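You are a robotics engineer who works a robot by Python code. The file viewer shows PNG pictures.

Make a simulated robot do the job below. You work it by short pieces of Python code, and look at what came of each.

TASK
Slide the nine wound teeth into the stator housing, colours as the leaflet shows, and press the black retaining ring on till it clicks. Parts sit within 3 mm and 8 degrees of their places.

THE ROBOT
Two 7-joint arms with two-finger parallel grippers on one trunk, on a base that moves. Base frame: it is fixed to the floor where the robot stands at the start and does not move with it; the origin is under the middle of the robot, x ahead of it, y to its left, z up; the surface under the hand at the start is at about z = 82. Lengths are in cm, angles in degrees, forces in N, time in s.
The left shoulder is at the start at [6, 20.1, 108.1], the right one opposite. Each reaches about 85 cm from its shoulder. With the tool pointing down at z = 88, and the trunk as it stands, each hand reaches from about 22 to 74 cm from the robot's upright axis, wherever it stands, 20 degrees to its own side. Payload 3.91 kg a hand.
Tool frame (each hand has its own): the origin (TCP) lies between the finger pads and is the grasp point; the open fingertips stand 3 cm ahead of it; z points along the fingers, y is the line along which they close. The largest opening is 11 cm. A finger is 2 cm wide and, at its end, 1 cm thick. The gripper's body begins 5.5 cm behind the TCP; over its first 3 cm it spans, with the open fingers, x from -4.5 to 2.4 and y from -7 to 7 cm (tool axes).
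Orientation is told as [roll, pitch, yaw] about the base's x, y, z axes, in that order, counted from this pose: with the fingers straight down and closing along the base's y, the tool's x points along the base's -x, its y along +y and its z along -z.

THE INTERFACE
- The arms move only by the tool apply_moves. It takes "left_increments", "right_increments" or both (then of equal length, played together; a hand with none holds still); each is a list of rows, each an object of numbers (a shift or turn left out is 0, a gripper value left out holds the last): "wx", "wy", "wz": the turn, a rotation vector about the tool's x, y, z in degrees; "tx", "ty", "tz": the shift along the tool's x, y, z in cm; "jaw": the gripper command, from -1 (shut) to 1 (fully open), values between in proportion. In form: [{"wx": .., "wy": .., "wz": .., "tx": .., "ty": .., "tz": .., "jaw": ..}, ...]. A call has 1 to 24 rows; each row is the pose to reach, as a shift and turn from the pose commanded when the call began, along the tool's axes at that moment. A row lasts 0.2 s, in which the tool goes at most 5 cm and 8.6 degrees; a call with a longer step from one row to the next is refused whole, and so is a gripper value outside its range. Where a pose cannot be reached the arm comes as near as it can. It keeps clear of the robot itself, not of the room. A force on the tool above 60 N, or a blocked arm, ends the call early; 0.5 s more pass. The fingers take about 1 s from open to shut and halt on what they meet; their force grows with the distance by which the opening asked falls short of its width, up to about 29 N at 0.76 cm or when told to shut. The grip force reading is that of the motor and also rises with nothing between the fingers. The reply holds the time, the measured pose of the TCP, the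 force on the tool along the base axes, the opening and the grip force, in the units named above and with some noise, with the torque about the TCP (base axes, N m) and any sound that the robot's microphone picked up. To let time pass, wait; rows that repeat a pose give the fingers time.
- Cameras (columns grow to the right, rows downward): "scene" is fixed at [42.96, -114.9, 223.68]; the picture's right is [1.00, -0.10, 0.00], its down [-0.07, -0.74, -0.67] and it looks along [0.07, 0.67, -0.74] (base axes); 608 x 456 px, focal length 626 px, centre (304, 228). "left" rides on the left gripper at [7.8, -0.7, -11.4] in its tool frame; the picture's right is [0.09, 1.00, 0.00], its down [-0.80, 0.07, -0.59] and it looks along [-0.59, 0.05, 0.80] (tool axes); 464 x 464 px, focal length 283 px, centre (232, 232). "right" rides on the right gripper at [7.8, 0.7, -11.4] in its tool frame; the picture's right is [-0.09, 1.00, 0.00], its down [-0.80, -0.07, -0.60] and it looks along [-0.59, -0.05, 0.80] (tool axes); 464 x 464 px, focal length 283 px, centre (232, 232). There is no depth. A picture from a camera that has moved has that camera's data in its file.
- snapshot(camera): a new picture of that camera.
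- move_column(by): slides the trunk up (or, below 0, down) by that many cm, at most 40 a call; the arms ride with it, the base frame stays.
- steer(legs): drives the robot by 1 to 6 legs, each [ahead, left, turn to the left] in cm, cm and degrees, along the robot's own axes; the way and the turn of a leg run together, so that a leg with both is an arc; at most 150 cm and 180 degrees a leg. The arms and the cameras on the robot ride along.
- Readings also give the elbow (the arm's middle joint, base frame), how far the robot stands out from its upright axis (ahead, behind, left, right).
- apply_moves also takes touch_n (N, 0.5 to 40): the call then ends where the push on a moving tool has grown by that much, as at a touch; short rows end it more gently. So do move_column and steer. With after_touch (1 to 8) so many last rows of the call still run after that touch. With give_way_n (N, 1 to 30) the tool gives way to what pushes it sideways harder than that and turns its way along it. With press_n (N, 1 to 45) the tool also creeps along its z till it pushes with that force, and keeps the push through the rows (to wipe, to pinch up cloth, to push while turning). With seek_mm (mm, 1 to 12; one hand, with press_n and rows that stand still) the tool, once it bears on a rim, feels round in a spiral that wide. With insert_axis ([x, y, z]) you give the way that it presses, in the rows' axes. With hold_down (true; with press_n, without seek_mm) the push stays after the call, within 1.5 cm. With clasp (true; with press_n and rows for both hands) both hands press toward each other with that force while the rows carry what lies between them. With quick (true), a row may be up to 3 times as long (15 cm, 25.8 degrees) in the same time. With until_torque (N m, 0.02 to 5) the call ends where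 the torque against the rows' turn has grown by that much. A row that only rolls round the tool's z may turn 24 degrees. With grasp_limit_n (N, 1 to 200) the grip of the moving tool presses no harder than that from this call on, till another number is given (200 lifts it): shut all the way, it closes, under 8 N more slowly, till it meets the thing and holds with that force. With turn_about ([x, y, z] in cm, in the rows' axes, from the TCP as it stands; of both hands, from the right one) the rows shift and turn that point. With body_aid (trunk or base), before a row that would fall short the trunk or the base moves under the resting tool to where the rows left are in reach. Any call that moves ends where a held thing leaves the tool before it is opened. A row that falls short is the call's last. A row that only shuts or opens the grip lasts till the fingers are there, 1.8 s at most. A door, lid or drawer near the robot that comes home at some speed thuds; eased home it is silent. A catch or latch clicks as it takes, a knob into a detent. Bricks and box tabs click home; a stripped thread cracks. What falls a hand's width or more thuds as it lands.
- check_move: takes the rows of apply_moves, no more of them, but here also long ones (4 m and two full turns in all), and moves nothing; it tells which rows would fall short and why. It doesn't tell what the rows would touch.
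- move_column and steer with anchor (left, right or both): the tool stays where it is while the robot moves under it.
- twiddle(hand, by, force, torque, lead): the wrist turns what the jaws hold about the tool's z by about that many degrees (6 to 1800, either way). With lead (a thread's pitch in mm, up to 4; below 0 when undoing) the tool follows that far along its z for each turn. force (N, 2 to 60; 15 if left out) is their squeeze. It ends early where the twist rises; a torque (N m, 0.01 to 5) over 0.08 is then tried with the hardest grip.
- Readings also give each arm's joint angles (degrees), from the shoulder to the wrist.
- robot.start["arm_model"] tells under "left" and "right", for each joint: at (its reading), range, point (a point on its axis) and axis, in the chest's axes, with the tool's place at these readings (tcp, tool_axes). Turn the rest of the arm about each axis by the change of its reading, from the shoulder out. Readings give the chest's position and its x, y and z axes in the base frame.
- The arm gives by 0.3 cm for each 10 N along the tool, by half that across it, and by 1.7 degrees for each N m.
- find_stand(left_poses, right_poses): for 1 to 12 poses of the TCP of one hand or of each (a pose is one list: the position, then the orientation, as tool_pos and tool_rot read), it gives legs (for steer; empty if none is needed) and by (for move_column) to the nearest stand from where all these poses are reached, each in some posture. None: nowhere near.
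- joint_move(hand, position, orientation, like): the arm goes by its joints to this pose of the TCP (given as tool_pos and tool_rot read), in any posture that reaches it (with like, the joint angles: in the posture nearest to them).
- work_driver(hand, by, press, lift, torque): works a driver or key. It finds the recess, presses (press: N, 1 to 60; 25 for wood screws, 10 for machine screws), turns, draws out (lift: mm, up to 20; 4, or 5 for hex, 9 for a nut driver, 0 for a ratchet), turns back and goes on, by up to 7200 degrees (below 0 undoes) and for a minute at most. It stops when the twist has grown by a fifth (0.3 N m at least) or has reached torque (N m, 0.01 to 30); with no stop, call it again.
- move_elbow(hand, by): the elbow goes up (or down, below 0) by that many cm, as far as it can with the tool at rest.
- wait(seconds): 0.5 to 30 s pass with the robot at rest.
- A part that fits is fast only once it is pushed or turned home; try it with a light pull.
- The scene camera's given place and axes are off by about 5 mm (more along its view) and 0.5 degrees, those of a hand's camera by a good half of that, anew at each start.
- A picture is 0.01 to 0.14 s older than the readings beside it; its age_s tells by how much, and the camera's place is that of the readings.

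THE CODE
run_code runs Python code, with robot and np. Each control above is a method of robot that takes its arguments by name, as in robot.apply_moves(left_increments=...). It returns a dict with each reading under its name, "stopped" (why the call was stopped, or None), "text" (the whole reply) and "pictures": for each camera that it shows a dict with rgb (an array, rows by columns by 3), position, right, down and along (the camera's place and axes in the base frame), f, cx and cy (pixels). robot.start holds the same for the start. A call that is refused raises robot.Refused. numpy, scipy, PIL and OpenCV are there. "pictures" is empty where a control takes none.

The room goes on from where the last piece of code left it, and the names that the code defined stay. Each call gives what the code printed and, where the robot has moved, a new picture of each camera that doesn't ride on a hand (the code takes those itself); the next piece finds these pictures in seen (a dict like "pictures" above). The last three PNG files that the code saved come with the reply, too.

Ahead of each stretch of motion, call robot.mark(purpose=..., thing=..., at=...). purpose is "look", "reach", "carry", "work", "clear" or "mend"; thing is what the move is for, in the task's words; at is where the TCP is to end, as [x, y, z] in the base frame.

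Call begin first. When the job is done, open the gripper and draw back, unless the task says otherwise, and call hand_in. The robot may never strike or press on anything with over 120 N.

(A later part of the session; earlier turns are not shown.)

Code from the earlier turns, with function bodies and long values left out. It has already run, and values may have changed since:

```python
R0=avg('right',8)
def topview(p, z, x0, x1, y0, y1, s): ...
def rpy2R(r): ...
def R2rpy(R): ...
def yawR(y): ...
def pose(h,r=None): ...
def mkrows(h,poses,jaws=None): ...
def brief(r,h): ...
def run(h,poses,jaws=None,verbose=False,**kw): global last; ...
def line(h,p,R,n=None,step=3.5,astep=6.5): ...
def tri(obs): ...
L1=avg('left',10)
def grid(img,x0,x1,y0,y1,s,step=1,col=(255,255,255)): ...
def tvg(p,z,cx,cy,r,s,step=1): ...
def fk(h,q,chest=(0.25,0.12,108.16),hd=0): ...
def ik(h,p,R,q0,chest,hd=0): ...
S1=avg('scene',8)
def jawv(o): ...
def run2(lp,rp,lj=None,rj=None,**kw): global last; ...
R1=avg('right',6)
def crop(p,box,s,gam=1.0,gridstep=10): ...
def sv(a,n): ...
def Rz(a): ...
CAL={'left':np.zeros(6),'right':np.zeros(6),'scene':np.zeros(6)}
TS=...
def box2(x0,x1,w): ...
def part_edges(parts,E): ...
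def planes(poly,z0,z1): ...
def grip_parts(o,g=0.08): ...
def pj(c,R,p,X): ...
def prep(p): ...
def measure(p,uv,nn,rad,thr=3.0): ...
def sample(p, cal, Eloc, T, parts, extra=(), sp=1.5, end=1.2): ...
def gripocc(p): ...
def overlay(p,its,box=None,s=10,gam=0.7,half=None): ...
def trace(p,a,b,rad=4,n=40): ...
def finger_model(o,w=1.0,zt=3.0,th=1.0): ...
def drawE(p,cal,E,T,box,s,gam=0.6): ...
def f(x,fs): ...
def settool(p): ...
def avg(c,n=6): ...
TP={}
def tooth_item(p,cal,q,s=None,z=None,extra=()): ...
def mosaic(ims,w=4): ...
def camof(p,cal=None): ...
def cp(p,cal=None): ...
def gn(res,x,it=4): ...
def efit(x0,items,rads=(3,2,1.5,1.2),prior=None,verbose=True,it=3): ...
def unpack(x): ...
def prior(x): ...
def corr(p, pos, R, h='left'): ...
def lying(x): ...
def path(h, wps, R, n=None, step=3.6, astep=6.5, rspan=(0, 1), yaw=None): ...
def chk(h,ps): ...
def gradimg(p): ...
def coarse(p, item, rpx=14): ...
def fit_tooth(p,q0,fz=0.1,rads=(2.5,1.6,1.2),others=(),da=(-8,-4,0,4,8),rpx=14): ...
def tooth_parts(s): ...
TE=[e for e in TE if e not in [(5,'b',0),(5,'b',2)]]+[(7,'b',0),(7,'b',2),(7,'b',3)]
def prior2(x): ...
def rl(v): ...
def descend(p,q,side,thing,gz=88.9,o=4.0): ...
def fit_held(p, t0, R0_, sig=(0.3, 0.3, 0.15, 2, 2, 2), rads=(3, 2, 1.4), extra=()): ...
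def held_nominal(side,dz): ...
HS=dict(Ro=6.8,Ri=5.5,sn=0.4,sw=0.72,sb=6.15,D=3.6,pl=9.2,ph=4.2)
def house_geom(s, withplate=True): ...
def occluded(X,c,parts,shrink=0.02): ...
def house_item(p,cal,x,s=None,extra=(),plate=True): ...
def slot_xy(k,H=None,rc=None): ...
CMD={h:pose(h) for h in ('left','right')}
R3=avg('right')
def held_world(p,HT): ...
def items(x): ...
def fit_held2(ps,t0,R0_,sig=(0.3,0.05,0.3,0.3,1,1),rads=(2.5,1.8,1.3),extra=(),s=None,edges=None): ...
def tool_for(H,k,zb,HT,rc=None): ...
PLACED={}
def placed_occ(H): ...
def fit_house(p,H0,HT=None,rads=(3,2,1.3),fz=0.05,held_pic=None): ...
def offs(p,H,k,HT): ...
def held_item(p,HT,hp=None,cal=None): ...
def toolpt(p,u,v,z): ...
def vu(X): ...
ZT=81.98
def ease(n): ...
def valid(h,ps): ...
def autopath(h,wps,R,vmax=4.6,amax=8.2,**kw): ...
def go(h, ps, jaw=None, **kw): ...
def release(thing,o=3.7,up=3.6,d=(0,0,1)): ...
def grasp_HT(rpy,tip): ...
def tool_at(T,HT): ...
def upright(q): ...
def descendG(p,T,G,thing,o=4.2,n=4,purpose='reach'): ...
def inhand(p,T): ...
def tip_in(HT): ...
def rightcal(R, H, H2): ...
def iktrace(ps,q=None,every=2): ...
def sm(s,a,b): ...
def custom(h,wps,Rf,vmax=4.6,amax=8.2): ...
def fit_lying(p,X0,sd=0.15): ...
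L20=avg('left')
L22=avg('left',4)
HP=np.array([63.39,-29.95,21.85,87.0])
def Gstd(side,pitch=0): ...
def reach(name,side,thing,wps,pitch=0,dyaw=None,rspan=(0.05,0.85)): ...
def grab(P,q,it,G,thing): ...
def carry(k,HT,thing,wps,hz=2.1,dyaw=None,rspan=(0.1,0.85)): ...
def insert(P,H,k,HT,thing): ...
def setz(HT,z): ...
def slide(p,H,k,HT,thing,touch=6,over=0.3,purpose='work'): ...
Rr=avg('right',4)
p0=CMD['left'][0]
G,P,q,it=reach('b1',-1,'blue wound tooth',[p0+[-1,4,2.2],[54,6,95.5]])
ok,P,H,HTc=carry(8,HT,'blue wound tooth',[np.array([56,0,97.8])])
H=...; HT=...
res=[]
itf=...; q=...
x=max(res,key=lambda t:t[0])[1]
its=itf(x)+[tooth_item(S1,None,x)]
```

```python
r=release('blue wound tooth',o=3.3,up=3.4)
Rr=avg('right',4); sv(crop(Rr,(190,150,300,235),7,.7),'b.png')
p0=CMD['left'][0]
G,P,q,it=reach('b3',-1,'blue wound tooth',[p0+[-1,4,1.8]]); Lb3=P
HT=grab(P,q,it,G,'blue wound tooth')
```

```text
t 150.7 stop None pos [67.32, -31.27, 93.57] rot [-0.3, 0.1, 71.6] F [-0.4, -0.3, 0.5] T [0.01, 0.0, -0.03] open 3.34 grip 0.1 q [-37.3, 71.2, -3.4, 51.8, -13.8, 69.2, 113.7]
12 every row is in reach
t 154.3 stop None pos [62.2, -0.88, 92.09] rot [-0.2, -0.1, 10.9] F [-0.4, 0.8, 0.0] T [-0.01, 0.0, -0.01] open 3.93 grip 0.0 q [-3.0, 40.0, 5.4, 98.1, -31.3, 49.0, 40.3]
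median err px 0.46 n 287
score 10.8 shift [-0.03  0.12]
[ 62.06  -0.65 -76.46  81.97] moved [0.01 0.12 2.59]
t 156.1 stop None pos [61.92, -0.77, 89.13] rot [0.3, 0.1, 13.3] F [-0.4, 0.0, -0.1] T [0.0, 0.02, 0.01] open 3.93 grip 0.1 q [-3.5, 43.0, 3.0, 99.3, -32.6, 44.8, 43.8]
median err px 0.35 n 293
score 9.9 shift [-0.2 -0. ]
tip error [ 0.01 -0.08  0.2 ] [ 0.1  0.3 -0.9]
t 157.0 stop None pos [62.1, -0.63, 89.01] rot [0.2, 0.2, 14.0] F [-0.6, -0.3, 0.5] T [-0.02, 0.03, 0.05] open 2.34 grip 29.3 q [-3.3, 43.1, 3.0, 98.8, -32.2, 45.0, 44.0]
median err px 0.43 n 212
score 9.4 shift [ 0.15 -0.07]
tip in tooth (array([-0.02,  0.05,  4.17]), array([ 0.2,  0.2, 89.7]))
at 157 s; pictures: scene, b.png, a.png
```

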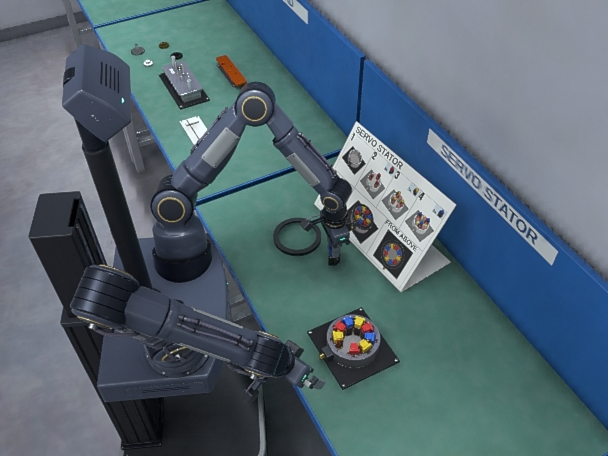

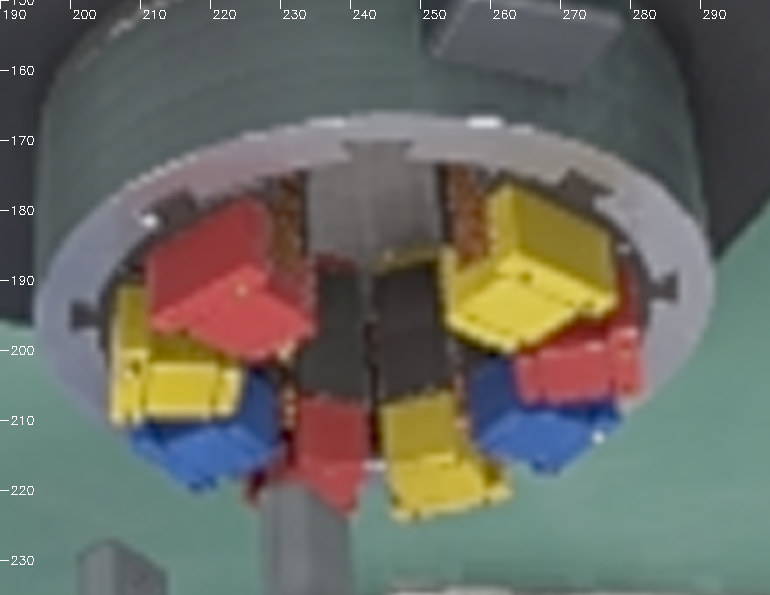

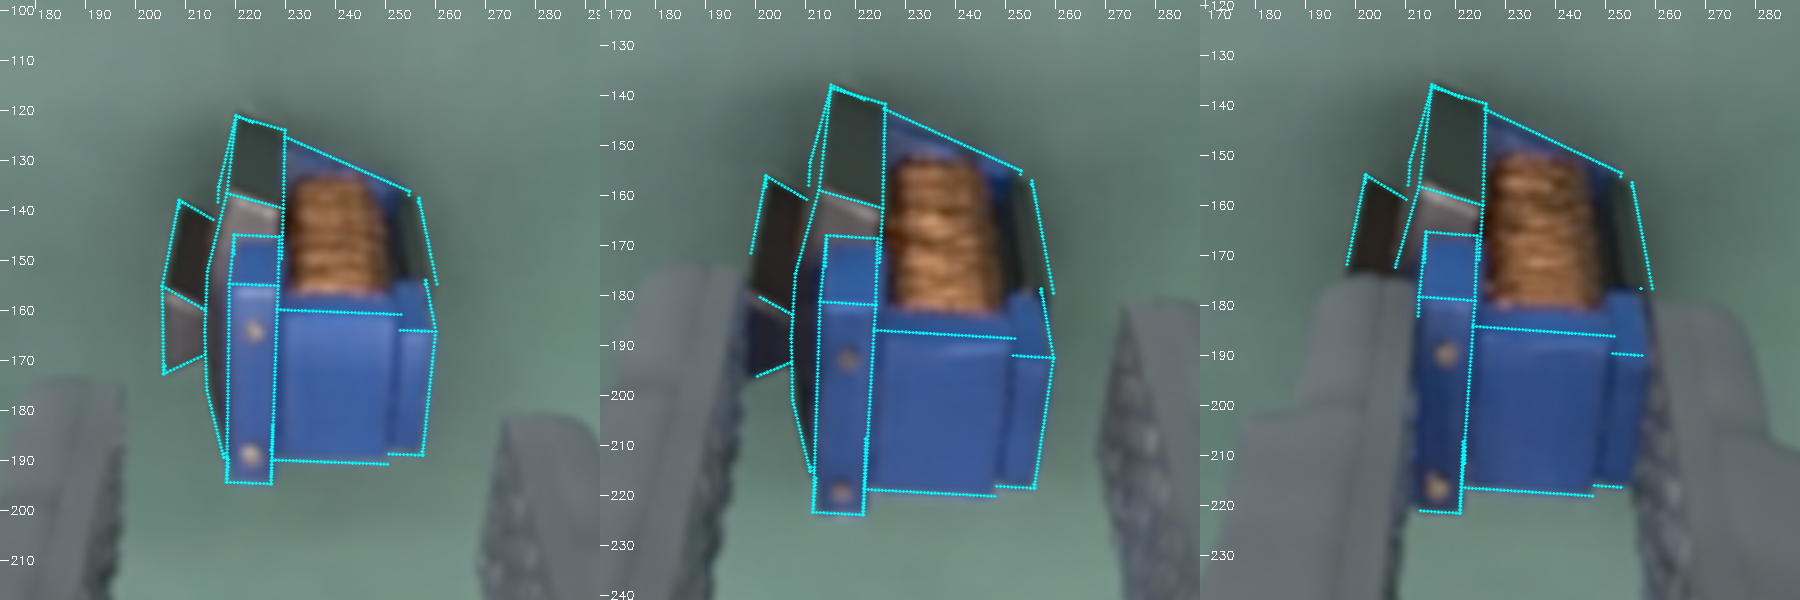

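```python
HT=setz(HT,7.11); Lb3b=grab.pic
ok,P,H,HTc=carry(5,HT,'blue wound tooth',[])
if ok:
    HT=((HT[0]+HTc[0])/2,HT[1]); P2,H,d=insert(P,H,5,HT,'blue wound tooth')
```

```text
13 every row is in reach
t 160.0 stop None pos [60.4, -32.82, 96.19] rot [-0.1, 0.0, -48.4] F [-1.2, -1.0, -1.6] T [0.0, 0.0, 0.01] open 2.34 grip 28.8 q [-30.5, 65.1, 22.5, 65.4, -37.2, 71.1, 13.0]
median err px 0.17 n 481
house [ 63.37 -29.99  21.91  86.97] sd [0.   0.   0.08 0.01]
median err px 0.53 n 197
held delta [ 0.    0.02  0.   -0.03 -0.01  0.02] sd [0.01 0.   0.   0.06 0.06 0.09] origin [ 0.07 -0.01  7.11]
tooth vs slot: radial,tangential,foot above rim [-0.01  0.07  2.08] angles [ 0.2 -0.1 -0.1]
t 163.5 stop stopped in row 11 (left hand): the force on the tool changed by as much as was asked; the commanded pose now lies on the row's line, as far along as the tool got pos [60.6, -32.81, 90.59] rot [0.2, 0.3, -48.4] F [0.2, 1.2, 0.3] T [-0.03, 0.02, -0.01] open 2.34 grip 28.9 q [-30.0, 69.9, 20.1, 67.1, -38.8, 65.0, 14.1]
went down 5.6 of 5.7
[]
median err px 0.31 n 652
house [ 63.38 -29.93  22.02  87.09] sd [0.   0.   0.06 0.01]
tooth vs slot: radial,tangential,foot above rim [-0.05 -0.   -3.6 ] angles [-0.1  0.2 -0.3]
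at 164 s; pictures: scene, a.png, b.png
```

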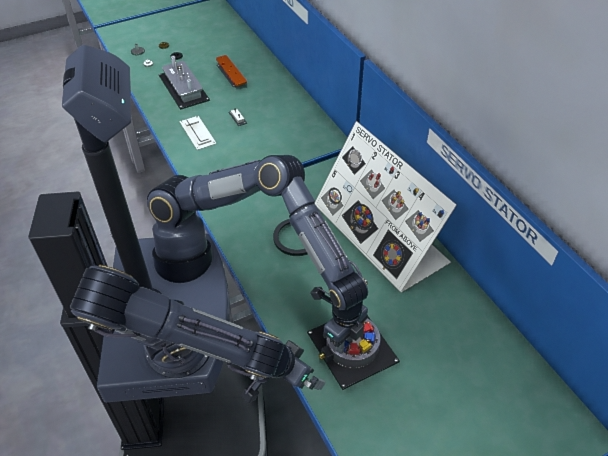

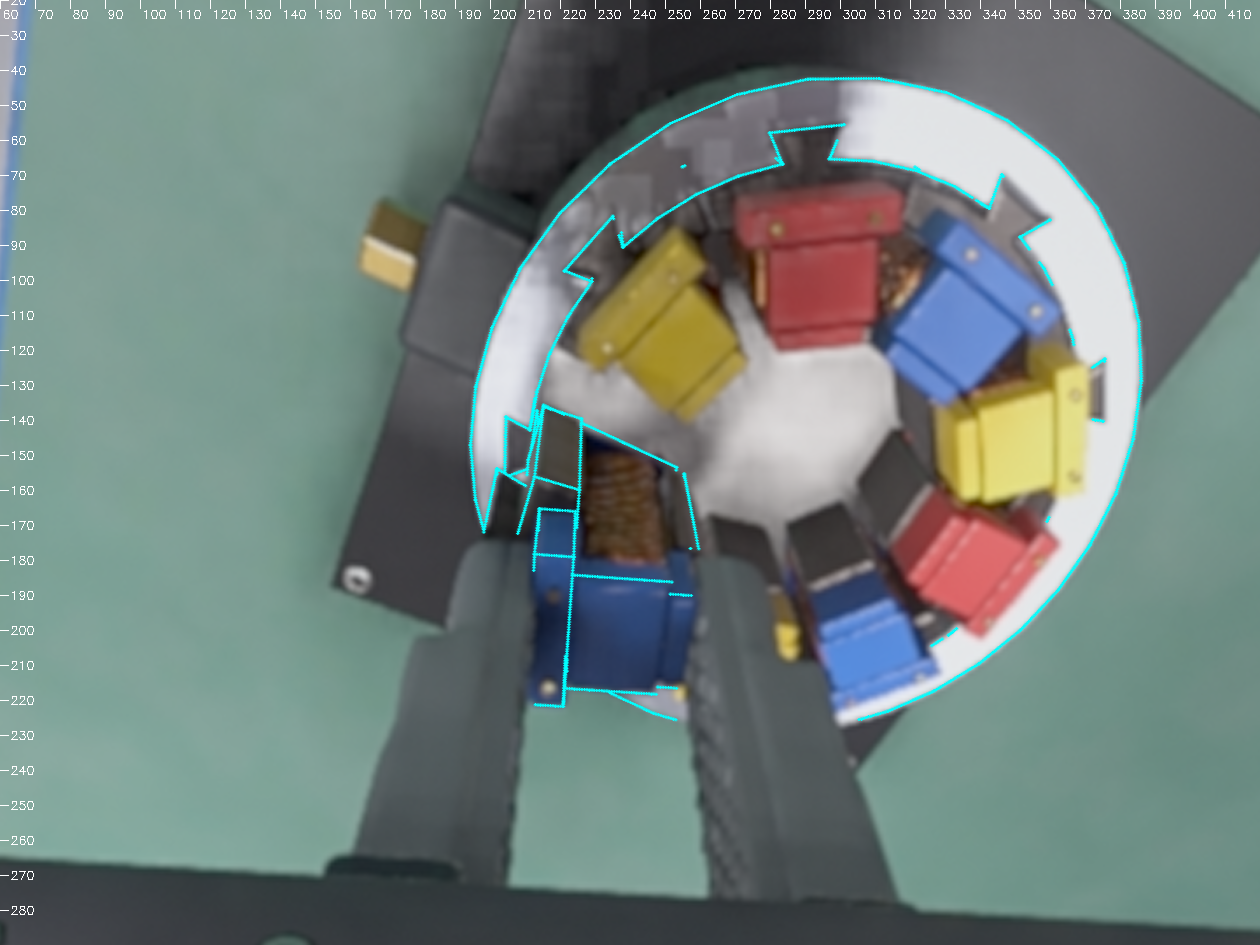

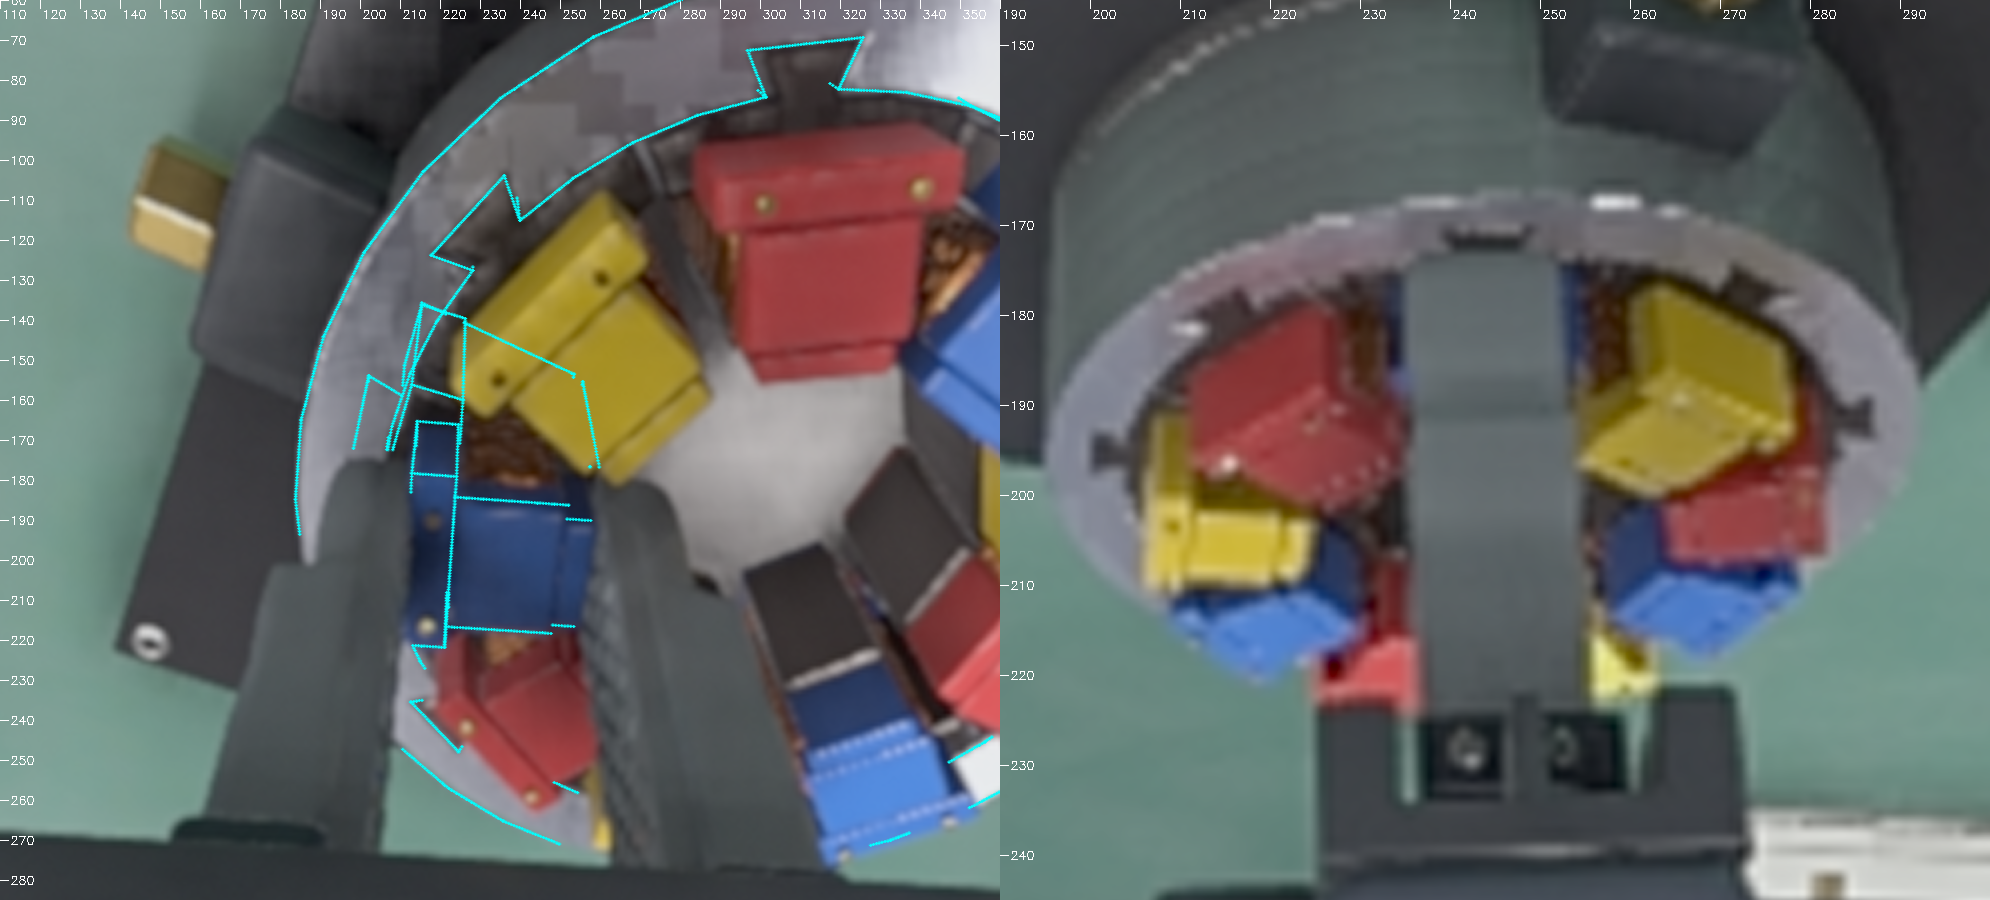

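```python
PLACED[5]='blue'
sv(crop(Lb3b,(250,0,464,200),6,.55),'a.png')
sv(np.vstack([crop(L22,(10,100,170,190),9,.5),crop(L20,(10,165,170,245),9,.5)]),'b.png')
sv(np.hstack([crop(R1,(270,190,365,250),10,.55),crop(R0,(270,125,375,225),6,.55)]),'c.png')
```

```text
at 164 s; pictures: a.png, b.png, c.png
```

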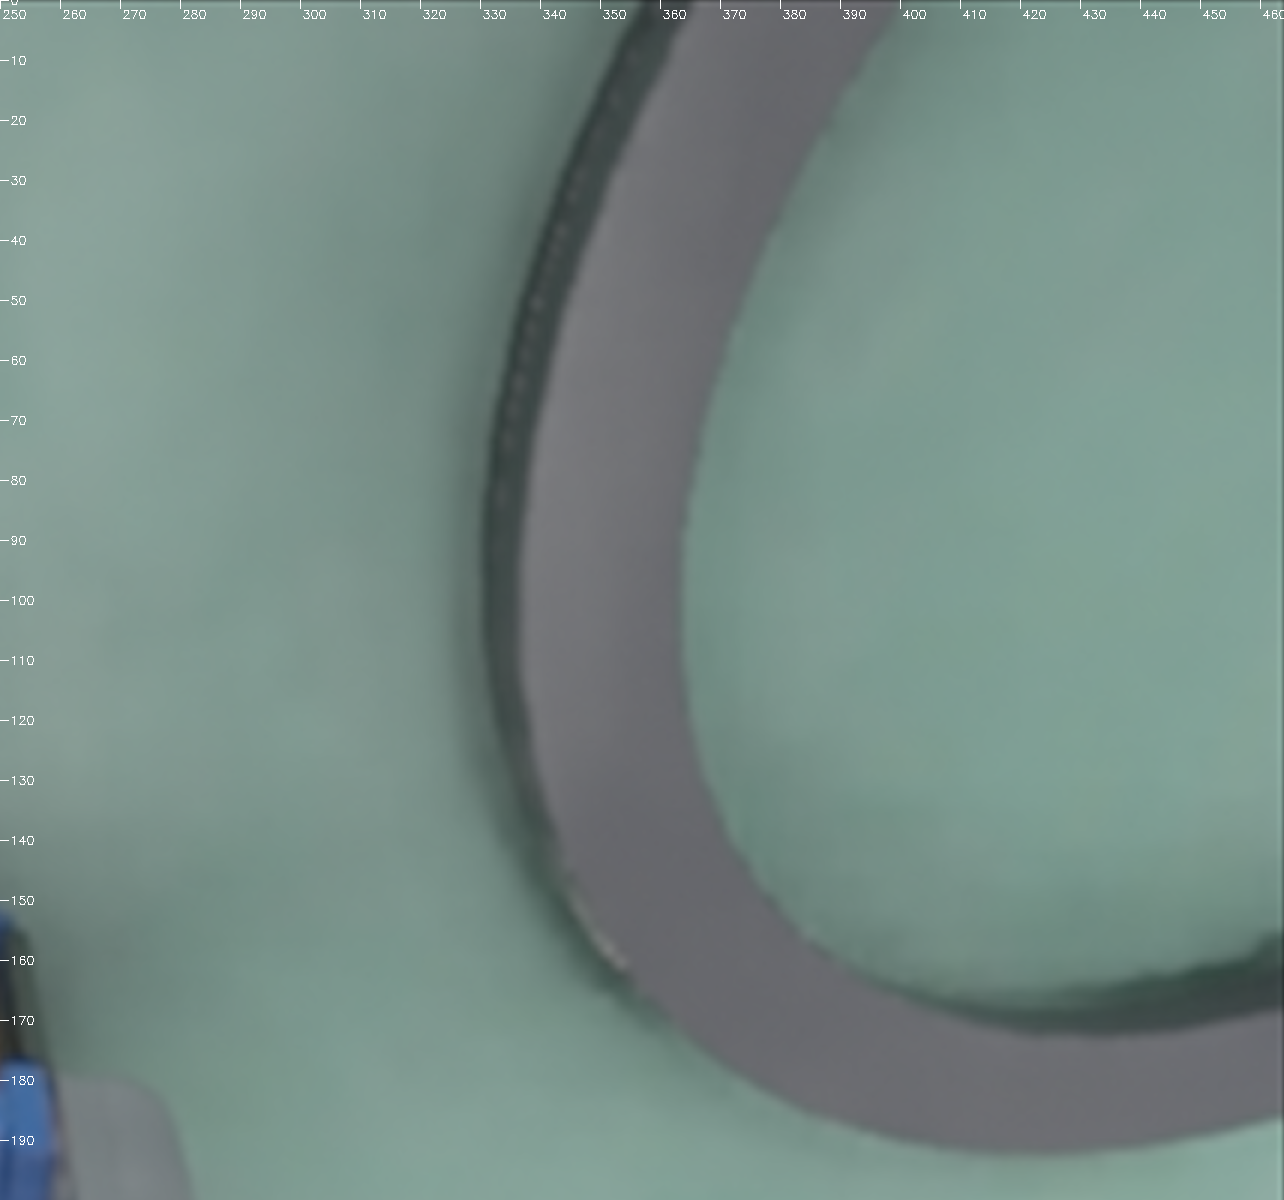

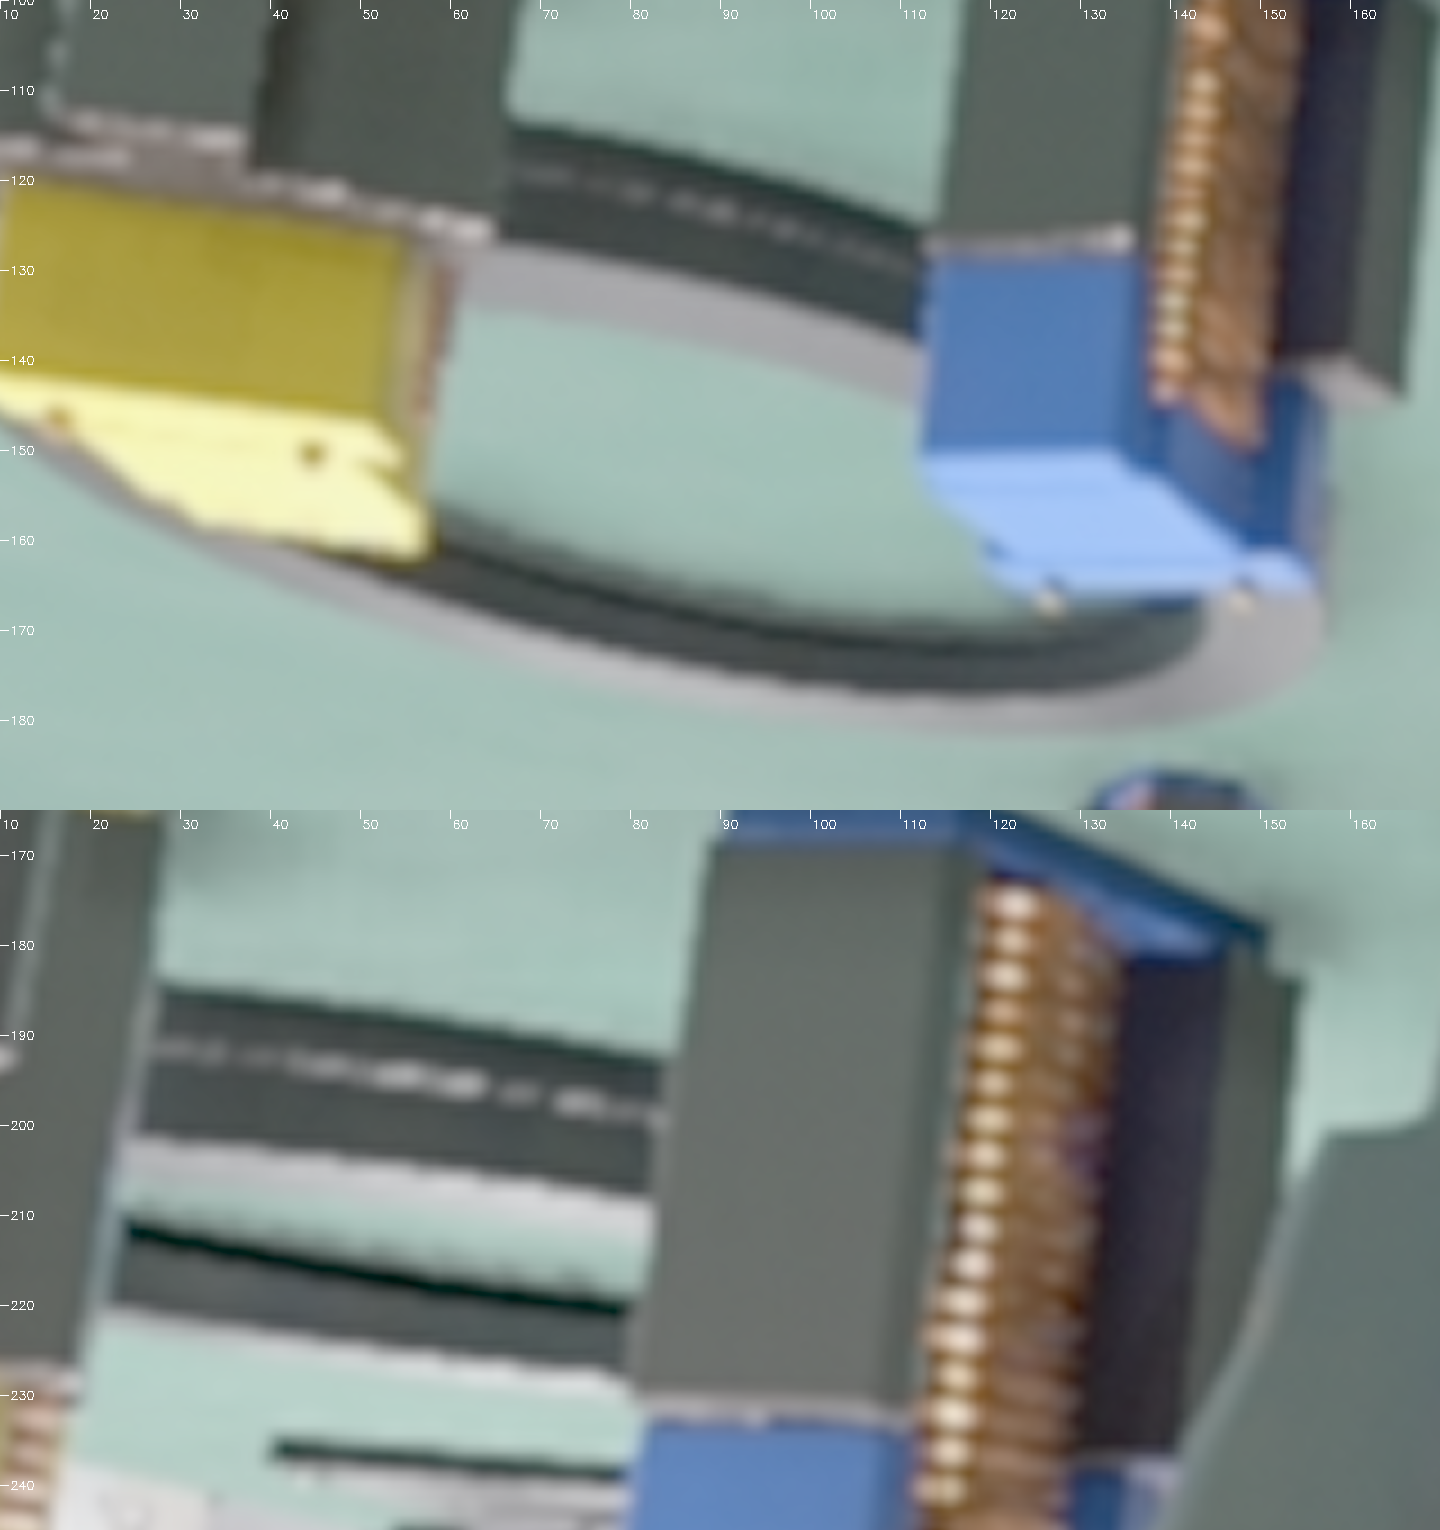

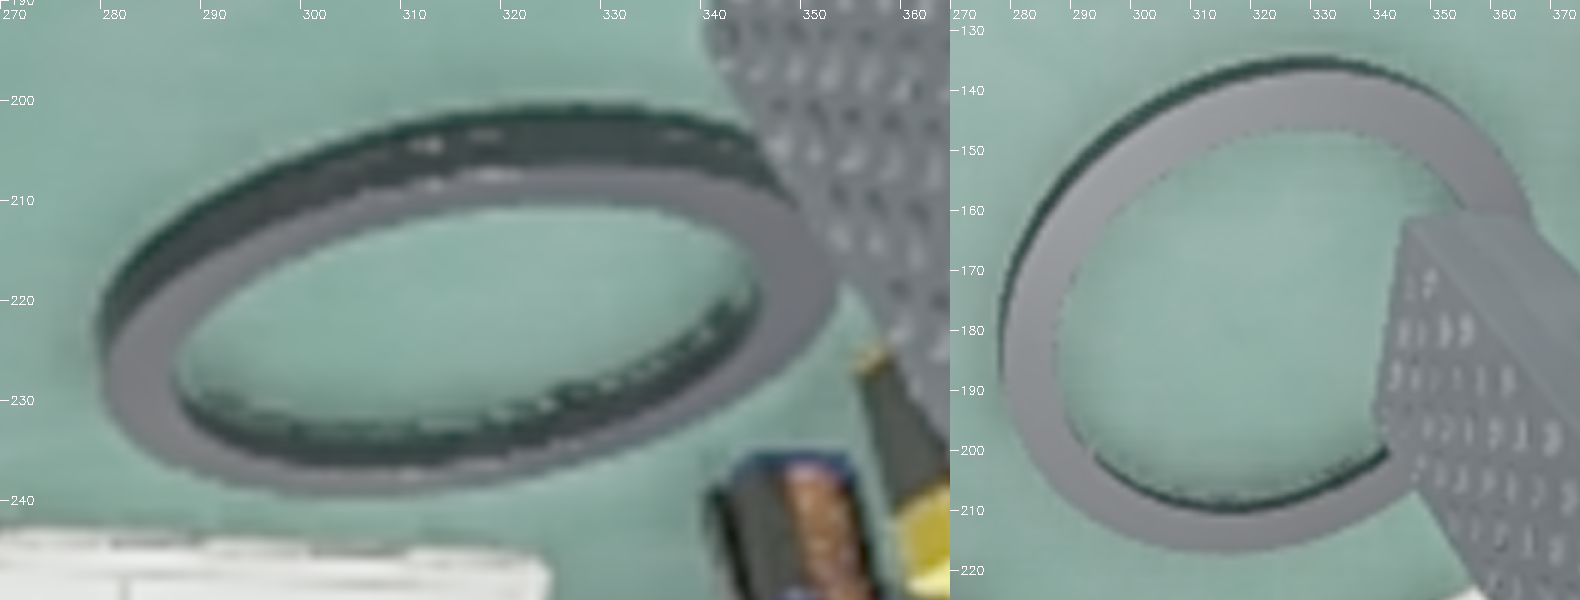

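```python
RS=dict(Ro=7.35,Ri=5.85,h=1.3,t=0.8)
def ring_geom(s,N=48,lip=True):
    a=np.radians(np.arange(N+1)*360/N); U=np.c_[np.cos(a),np.sin(a)]; E=[]; k=1/np.cos(np.pi/N)**0.67
    for r,z in [(s['Ro'],0),(s['Ri'],0),(s['Ro'],-s['h'])]+([(s['Ri'],-s['t'])] if lip else []):
        E+=[[(*(r*k*U[i]),z),(*(r*k*U[i+1]),z)] for i in range(N)]
    parts=[]
    for i in range(0,N,2):
        j=i+2; parts.append(([s['Ri']*1.012*U[i],s['Ro']*U[i],s['Ro']*U[i+1],s['Ro']*U[j],s['Ri']*1.012*U[j]],-s['t'],0))
    parts.append(([s['Ro']*U[i] for i in range(0,N,2)],-s['h']-0.001,-s['h']+0.0)) if False else None
    for i in range(0,N,2):
        j=i+2; parts.append(([(s['Ro']-.45)*U[i],s['Ro']*U[i],s['Ro']*U[i+1],s['Ro']*U[j],(s['Ro']-.45)*U[j]],-s['h'],-s['t']+.2))
    return np.array(E),parts
def ring_item(p,x,s=None,extra=(),cal=None,R=None):
    E,parts=ring_geom(s or RS); return (p,cal,E,(np.array(x[:3],float),np.eye(3) if R is None else R),parts,extra)
tocc=[(upright(TP[k]),tooth_parts(TS)) for k in ('y1','y2','y3','b1')]
RK=['Ro','Ri','h','t']; rp=[R0,R1,L1,Lb3,Lb3b,L22,L20]
def items(x):
    s=dict(zip(RK,x[3:7])); dp=x[7:].reshape(-1,3); E,parts=ring_geom(s)
    return [(p,CAL[p['cam']]+np.r_[dp[i],0,0,0],E,(x[:3],np.eye(3)),parts,tocc if p in (L1,L22,L20) and False or any(p is a for a in (L1,L22,L20)) else ()) for i,p in enumerate(rp)]
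def items(x):
    s=dict(zip(RK,x[3:7])); dp=x[7:].reshape(-1,3); E,parts=ring_geom(s)
    return [(p,CAL[p['cam']]+np.r_[dp[i],0,0,0],E,(x[:3],np.eye(3)),parts,tocc if any(p is a for a in (L1,L22,L20)) else ()) for i,p in enumerate(rp)]
x=np.r_[52.5,10.2,83.3,[RS[k] for k in RK],np.zeros(3*len(rp))]
x=efit(x,items,rads=(5,3,2,1.5),prior=lambda x:np.r_[x[7:]/0.05,(x[2]-x[5]-ZT)/0.01,(x[3:7]-[RS[k] for k in RK])/0.3],it=2)
print(x[:7].round(2),x[7:].reshape(-1,3).round(2),efit.sd[:7].round(2)); its=items(x); XR=x.copy()
sv(np.hstack([overlay(Lb3b,its,box=(320,0,464,200),s=4.5,gam=.55),np.vstack([overlay(L22,its,box=(10,100,170,190),s=6,gam=.5),overlay(R1,its,box=(270,195,366,245),s=10,gam=.55)[:360]])]),'a.png')
```

```text
median err px 0.41 n 1551
[52.66  9.78 82.94  7.22  5.76  0.95  0.48] [[ 0.2  -0.03 -0.01]
 [-0.03 -0.15  0.01]
 [ 0.08 -0.03  0.08]
 [-0.09  0.01 -0.1 ]
 [-0.11 -0.03 -0.06]
 [ 0.04  0.04  0.05]
 [ 0.02 -0.06  0.01]] [0.01 0.02 0.01 0.01 0.01 0.01 0.01]
at 164 s; pictures: a.png
```

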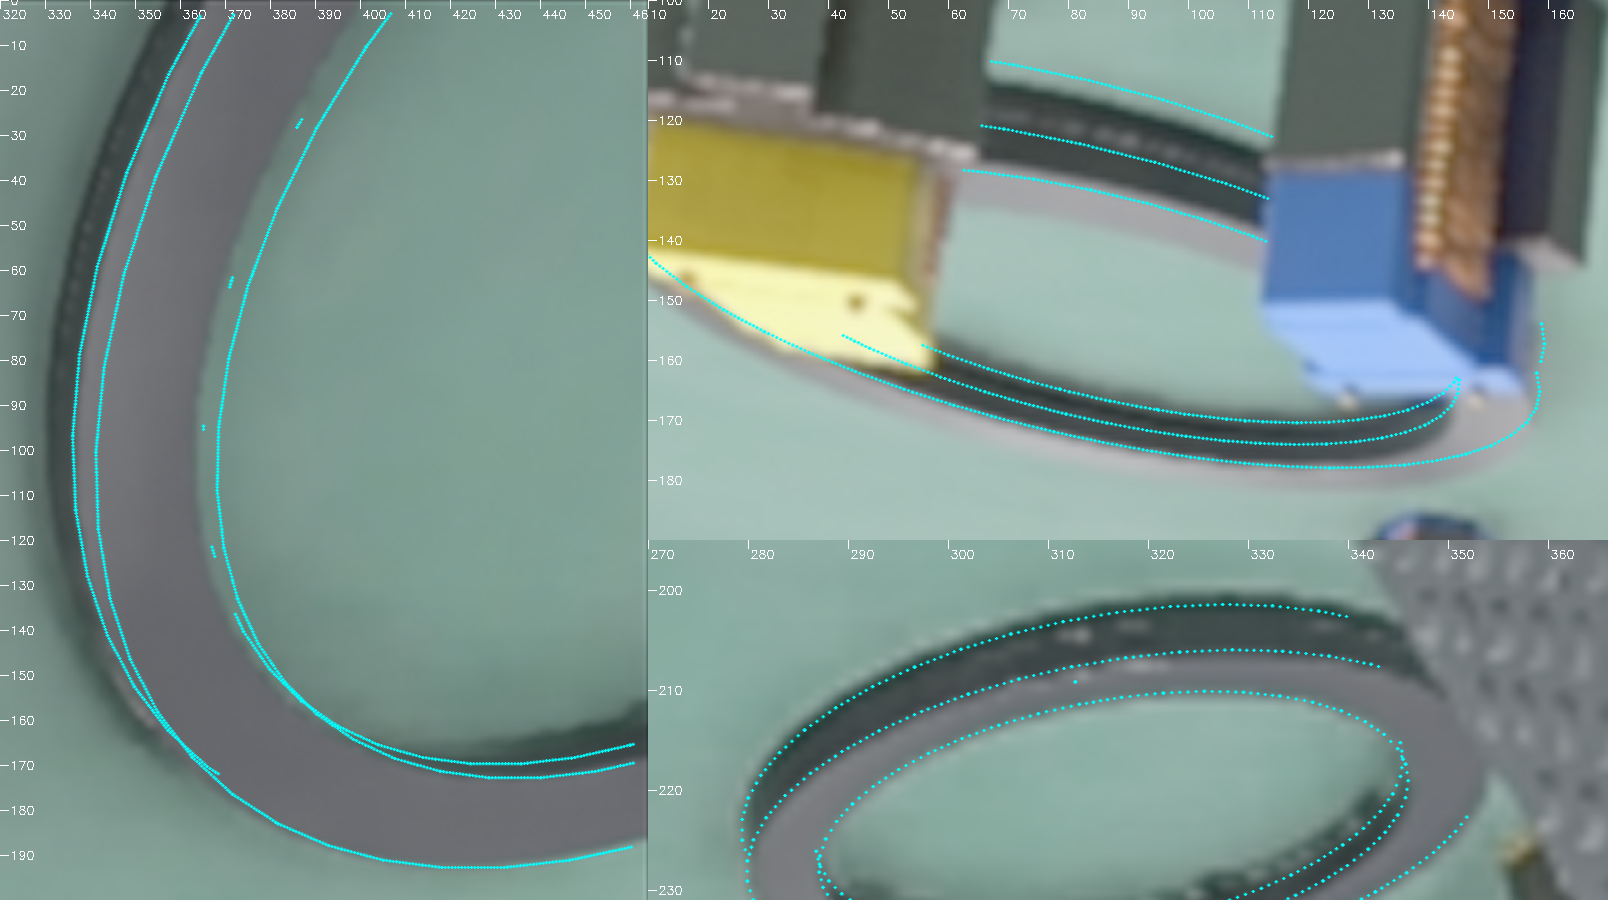

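```python
RS=dict(Ro=7.25,Ri=5.78,h=1.2,t=0.75)
x=np.r_[52.7,9.5,83.2,[RS[k] for k in RK],np.zeros(3*len(rp))]
x=efit(x,items,rads=(3,2.5,2,1.5),prior=lambda x:np.r_[x[7:]/0.05,(x[2]-x[5]-ZT)/0.01,(x[3:7]-[RS[k] for k in RK])/0.05],it=2)
print(x[:7].round(2),x[7:].reshape(-1,3).round(2),efit.sd[:7].round(2)); its=items(x); XR=x.copy()
sv(np.hstack([overlay(Lb3b,its,box=(320,0,464,200),s=4.5,gam=.55),np.vstack([overlay(L22,its,box=(10,100,170,190),s=6,gam=.5),overlay(L20,its,box=(10,175,106,235),s=10,gam=.55)[50:410]])]),'a.png')
```

```text
median err px 0.21 n 2058
[52.64  9.55 83.19  7.24  5.78  1.21  0.88] [[ 0.08  0.01  0.  ]
 [-0.05 -0.09  0.01]
 [-0.12  0.03 -0.05]
 [-0.    0.04 -0.06]
 [ 0.05  0.02 -0.03]
 [ 0.03 -0.1  -0.02]
 [-0.   -0.01 -0.02]] [0.01 0.01 0.01 0.01 0.   0.01 0.01]
at 164 s; pictures: a.png
```

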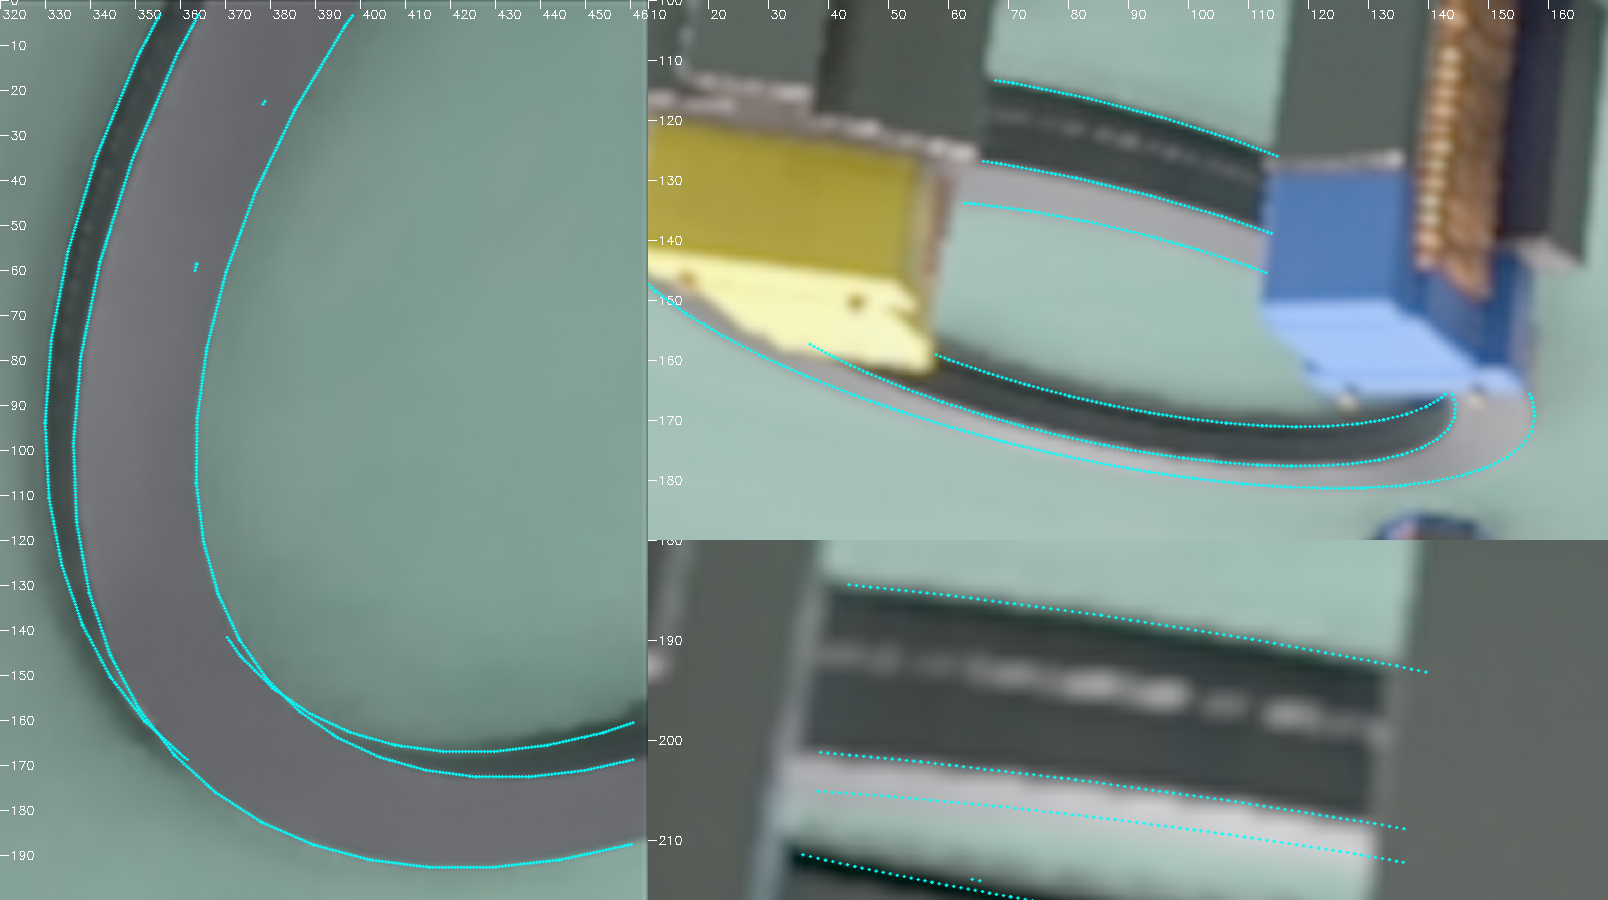

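```python
RS=dict(zip(RK,XR[3:7])); RS['t']=0.8; RP=XR[:3].copy()
r=release('blue wound tooth',o=3.3,up=3.4)
L30=avg('left',8); R30=avg('right',8)
H,it=fit_house(L30,HP); H30=H.copy()
H2,it2=fit_house(R30,np.r_[63.36,-30.1,H[2],H[3]-0.03],None,held_pic=L30,fz=0.03); cr=rightcal(R30,H,H2)
CE=[e for e in TE if e[0] in (0,1,2) and e[1]!='b']+[(3,'t',i) for i in range(7)]
parts=tooth_parts(TS); Ecap=part_edges(parts,CE); hocc=((np.array([H[0],H[1],H[3]]),Rz(H[2])),house_geom(HS,False)[1])
TO={}; allit=[]
for k in range(9):
    oth=[o for kk,o in zip(PLACED,placed_occ(H)) if kk!=k]+[hocc]
    def itk(x):
        Rw=Rz(H[2]+40*k); T=(np.r_[slot_xy(k,H),H[3]-HS['D']]+Rw@x[:3],Rw@Rz(x[3]))
        return [(L30,None,Ecap,T,parts,oth),(R30,cr,Ecap,T,parts,oth+[(L30['tool']['left'],grip_parts(3.3))])]
    x=efit(np.zeros(4),itk,rads=(2.5,1.6,1.2),verbose=False,prior=lambda x:x/np.array([.3,.3,.3,3])); TO[k]=x; allit+=itk(x)
    print(k,PLACED[k],'radial,tangential,height,turn',x.round(2),efit.med.round(2))
sv(np.hstack([overlay(L30,allit,box=(170,30,430,270),s=3.75,gam=.7),crop(R30,(190,145,300,245),9,.7)]),'a.png')
```

```text
t 165.5 stop None pos [60.48, -32.86, 93.98] rot [0.2, 0.4, -48.4] F [-0.4, -0.2, 0.2] T [-0.01, -0.01, 0.0] open 3.35 grip 0.0 q [-30.8, 67.1, 20.9, 66.0, -37.3, 68.8, 13.3]
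median err px 0.22 n 603
house [ 63.29 -30.05  21.86  86.99] sd [0.   0.   0.06 0.01]
median err px 0.25 n 154
house [ 63.39 -30.06  21.63  86.96] sd [0.02 0.02 0.39 0.02]
0 red radial,tangential,height,turn [-0.03  0.02 -0.09 -1.48] 0.4
1 yellow radial,tangential,height,turn [ 0.03 -0.08 -0.05 -1.11] 0.27
2 blue radial,tangential,height,turn [-0.08 -0.06 -0.    0.84] 0.28
3 red radial,tangential,height,turn [ 0.02 -0.02  0.03 -0.15] 0.4
4 yellow radial,tangential,height,turn [ 0.03 -0.05  0.07  0.53] 0.29
5 blue radial,tangential,height,turn [ 0.01  0.05  0.06 -0.11] 0.3
6 red radial,tangential,height,turn [-0.05  0.06  0.04  0.42] 0.4
7 yellow radial,tangential,height,turn [-0.    0.08 -0.    1.12] 0.28
8 blue radial,tangential,height,turn [-0.07  0.03  0.03 -0.17] 0.29
at 166 s; pictures: scene, a.png
```

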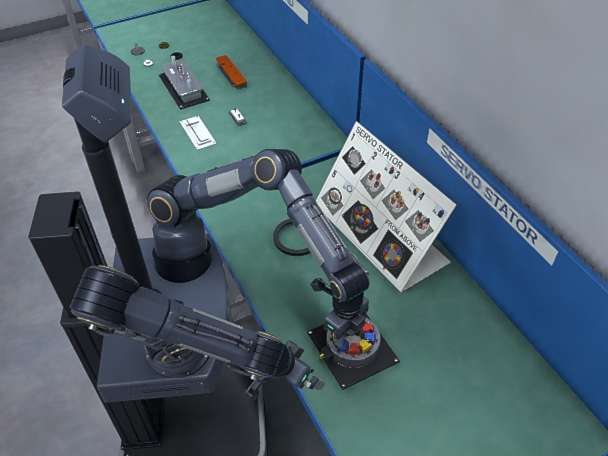

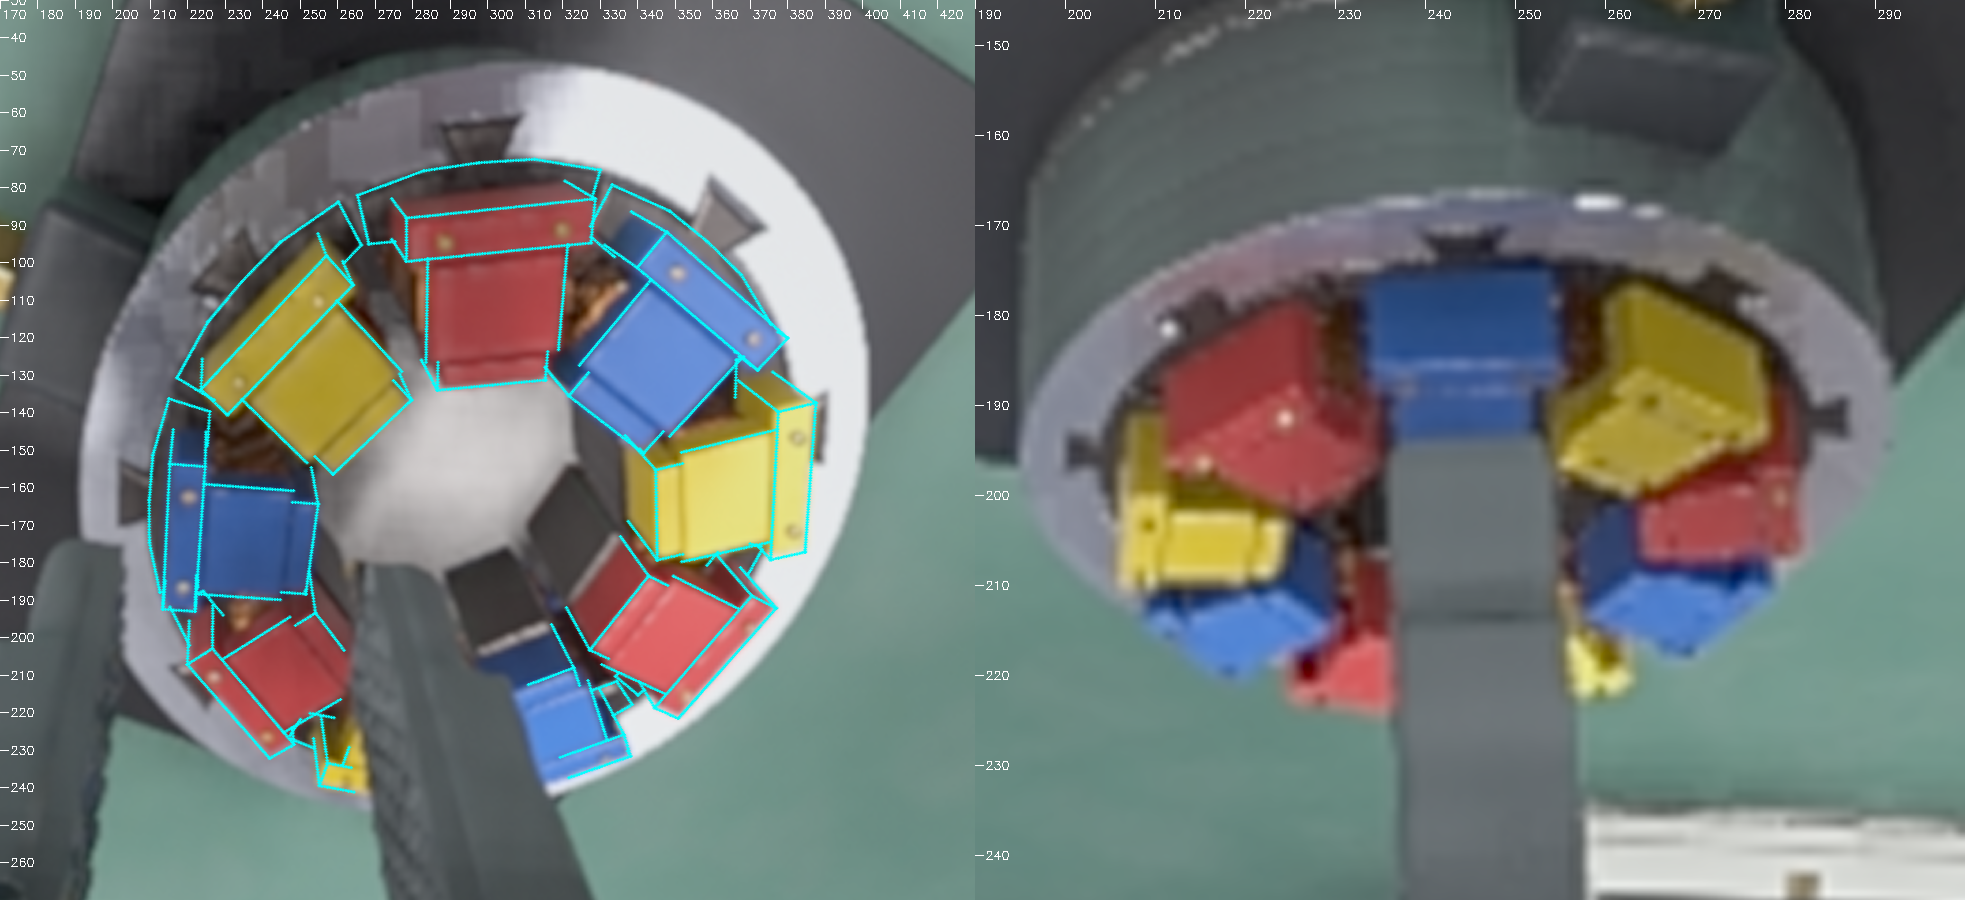

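```python
YW=HP[2]+200+90-360; ey=Rz(YW)[:,1]; RG=6.465; GD=0.65
def fit_ring(p,x0,fz=0.03,rads=(4,2.5,1.5),extra=()):
    E,parts=ring_geom(RS); it=lambda x:[(p,None,E,(x[:3],np.eye(3)),parts,extra)]
    x=efit(x0,it,rads=rads,prior=lambda x:np.array([(x[2]-x0[2])/fz])); print('ring',x.round(2),efit.sd.round(2)); return x,it(x)
g=RP-RG*ey+[0,0,3-GD]; hov=g+[0,0,2.6]; p0=CMD['left'][0]
ps=autopath('left',[p0+[-1.5,4,1.2],hov+[2,-6,5],hov+[0,0,2],hov],yawR(YW))
assert chk('left',ps)
robot.mark(purpose='reach',thing='black retaining ring',at=rl(hov))
r=go('left',ps,jaw=jawv(3.2))
L31=avg('left'); x,it=fit_ring(L31,RP)
sv(overlay(L31,it,box=(150,0,464,290),s=3.5,gam=.6),'a.png')
```

```text
12 every row is in reach
t 169.1 stop None pos [47.89, 5.4, 88.13] rot [0.1, 0.0, -48.4] F [-0.4, 0.3, -0.6] T [0.0, 0.02, 0.0] open 3.22 grip 0.0 q [11.8, 27.7, 8.8, 129.2, -50.1, 32.1, -7.3]
median err px 0.28 n 979
ring [52.64  9.51 83.16] [0. 0. 0.]
at 169 s; pictures: scene, a.png
```

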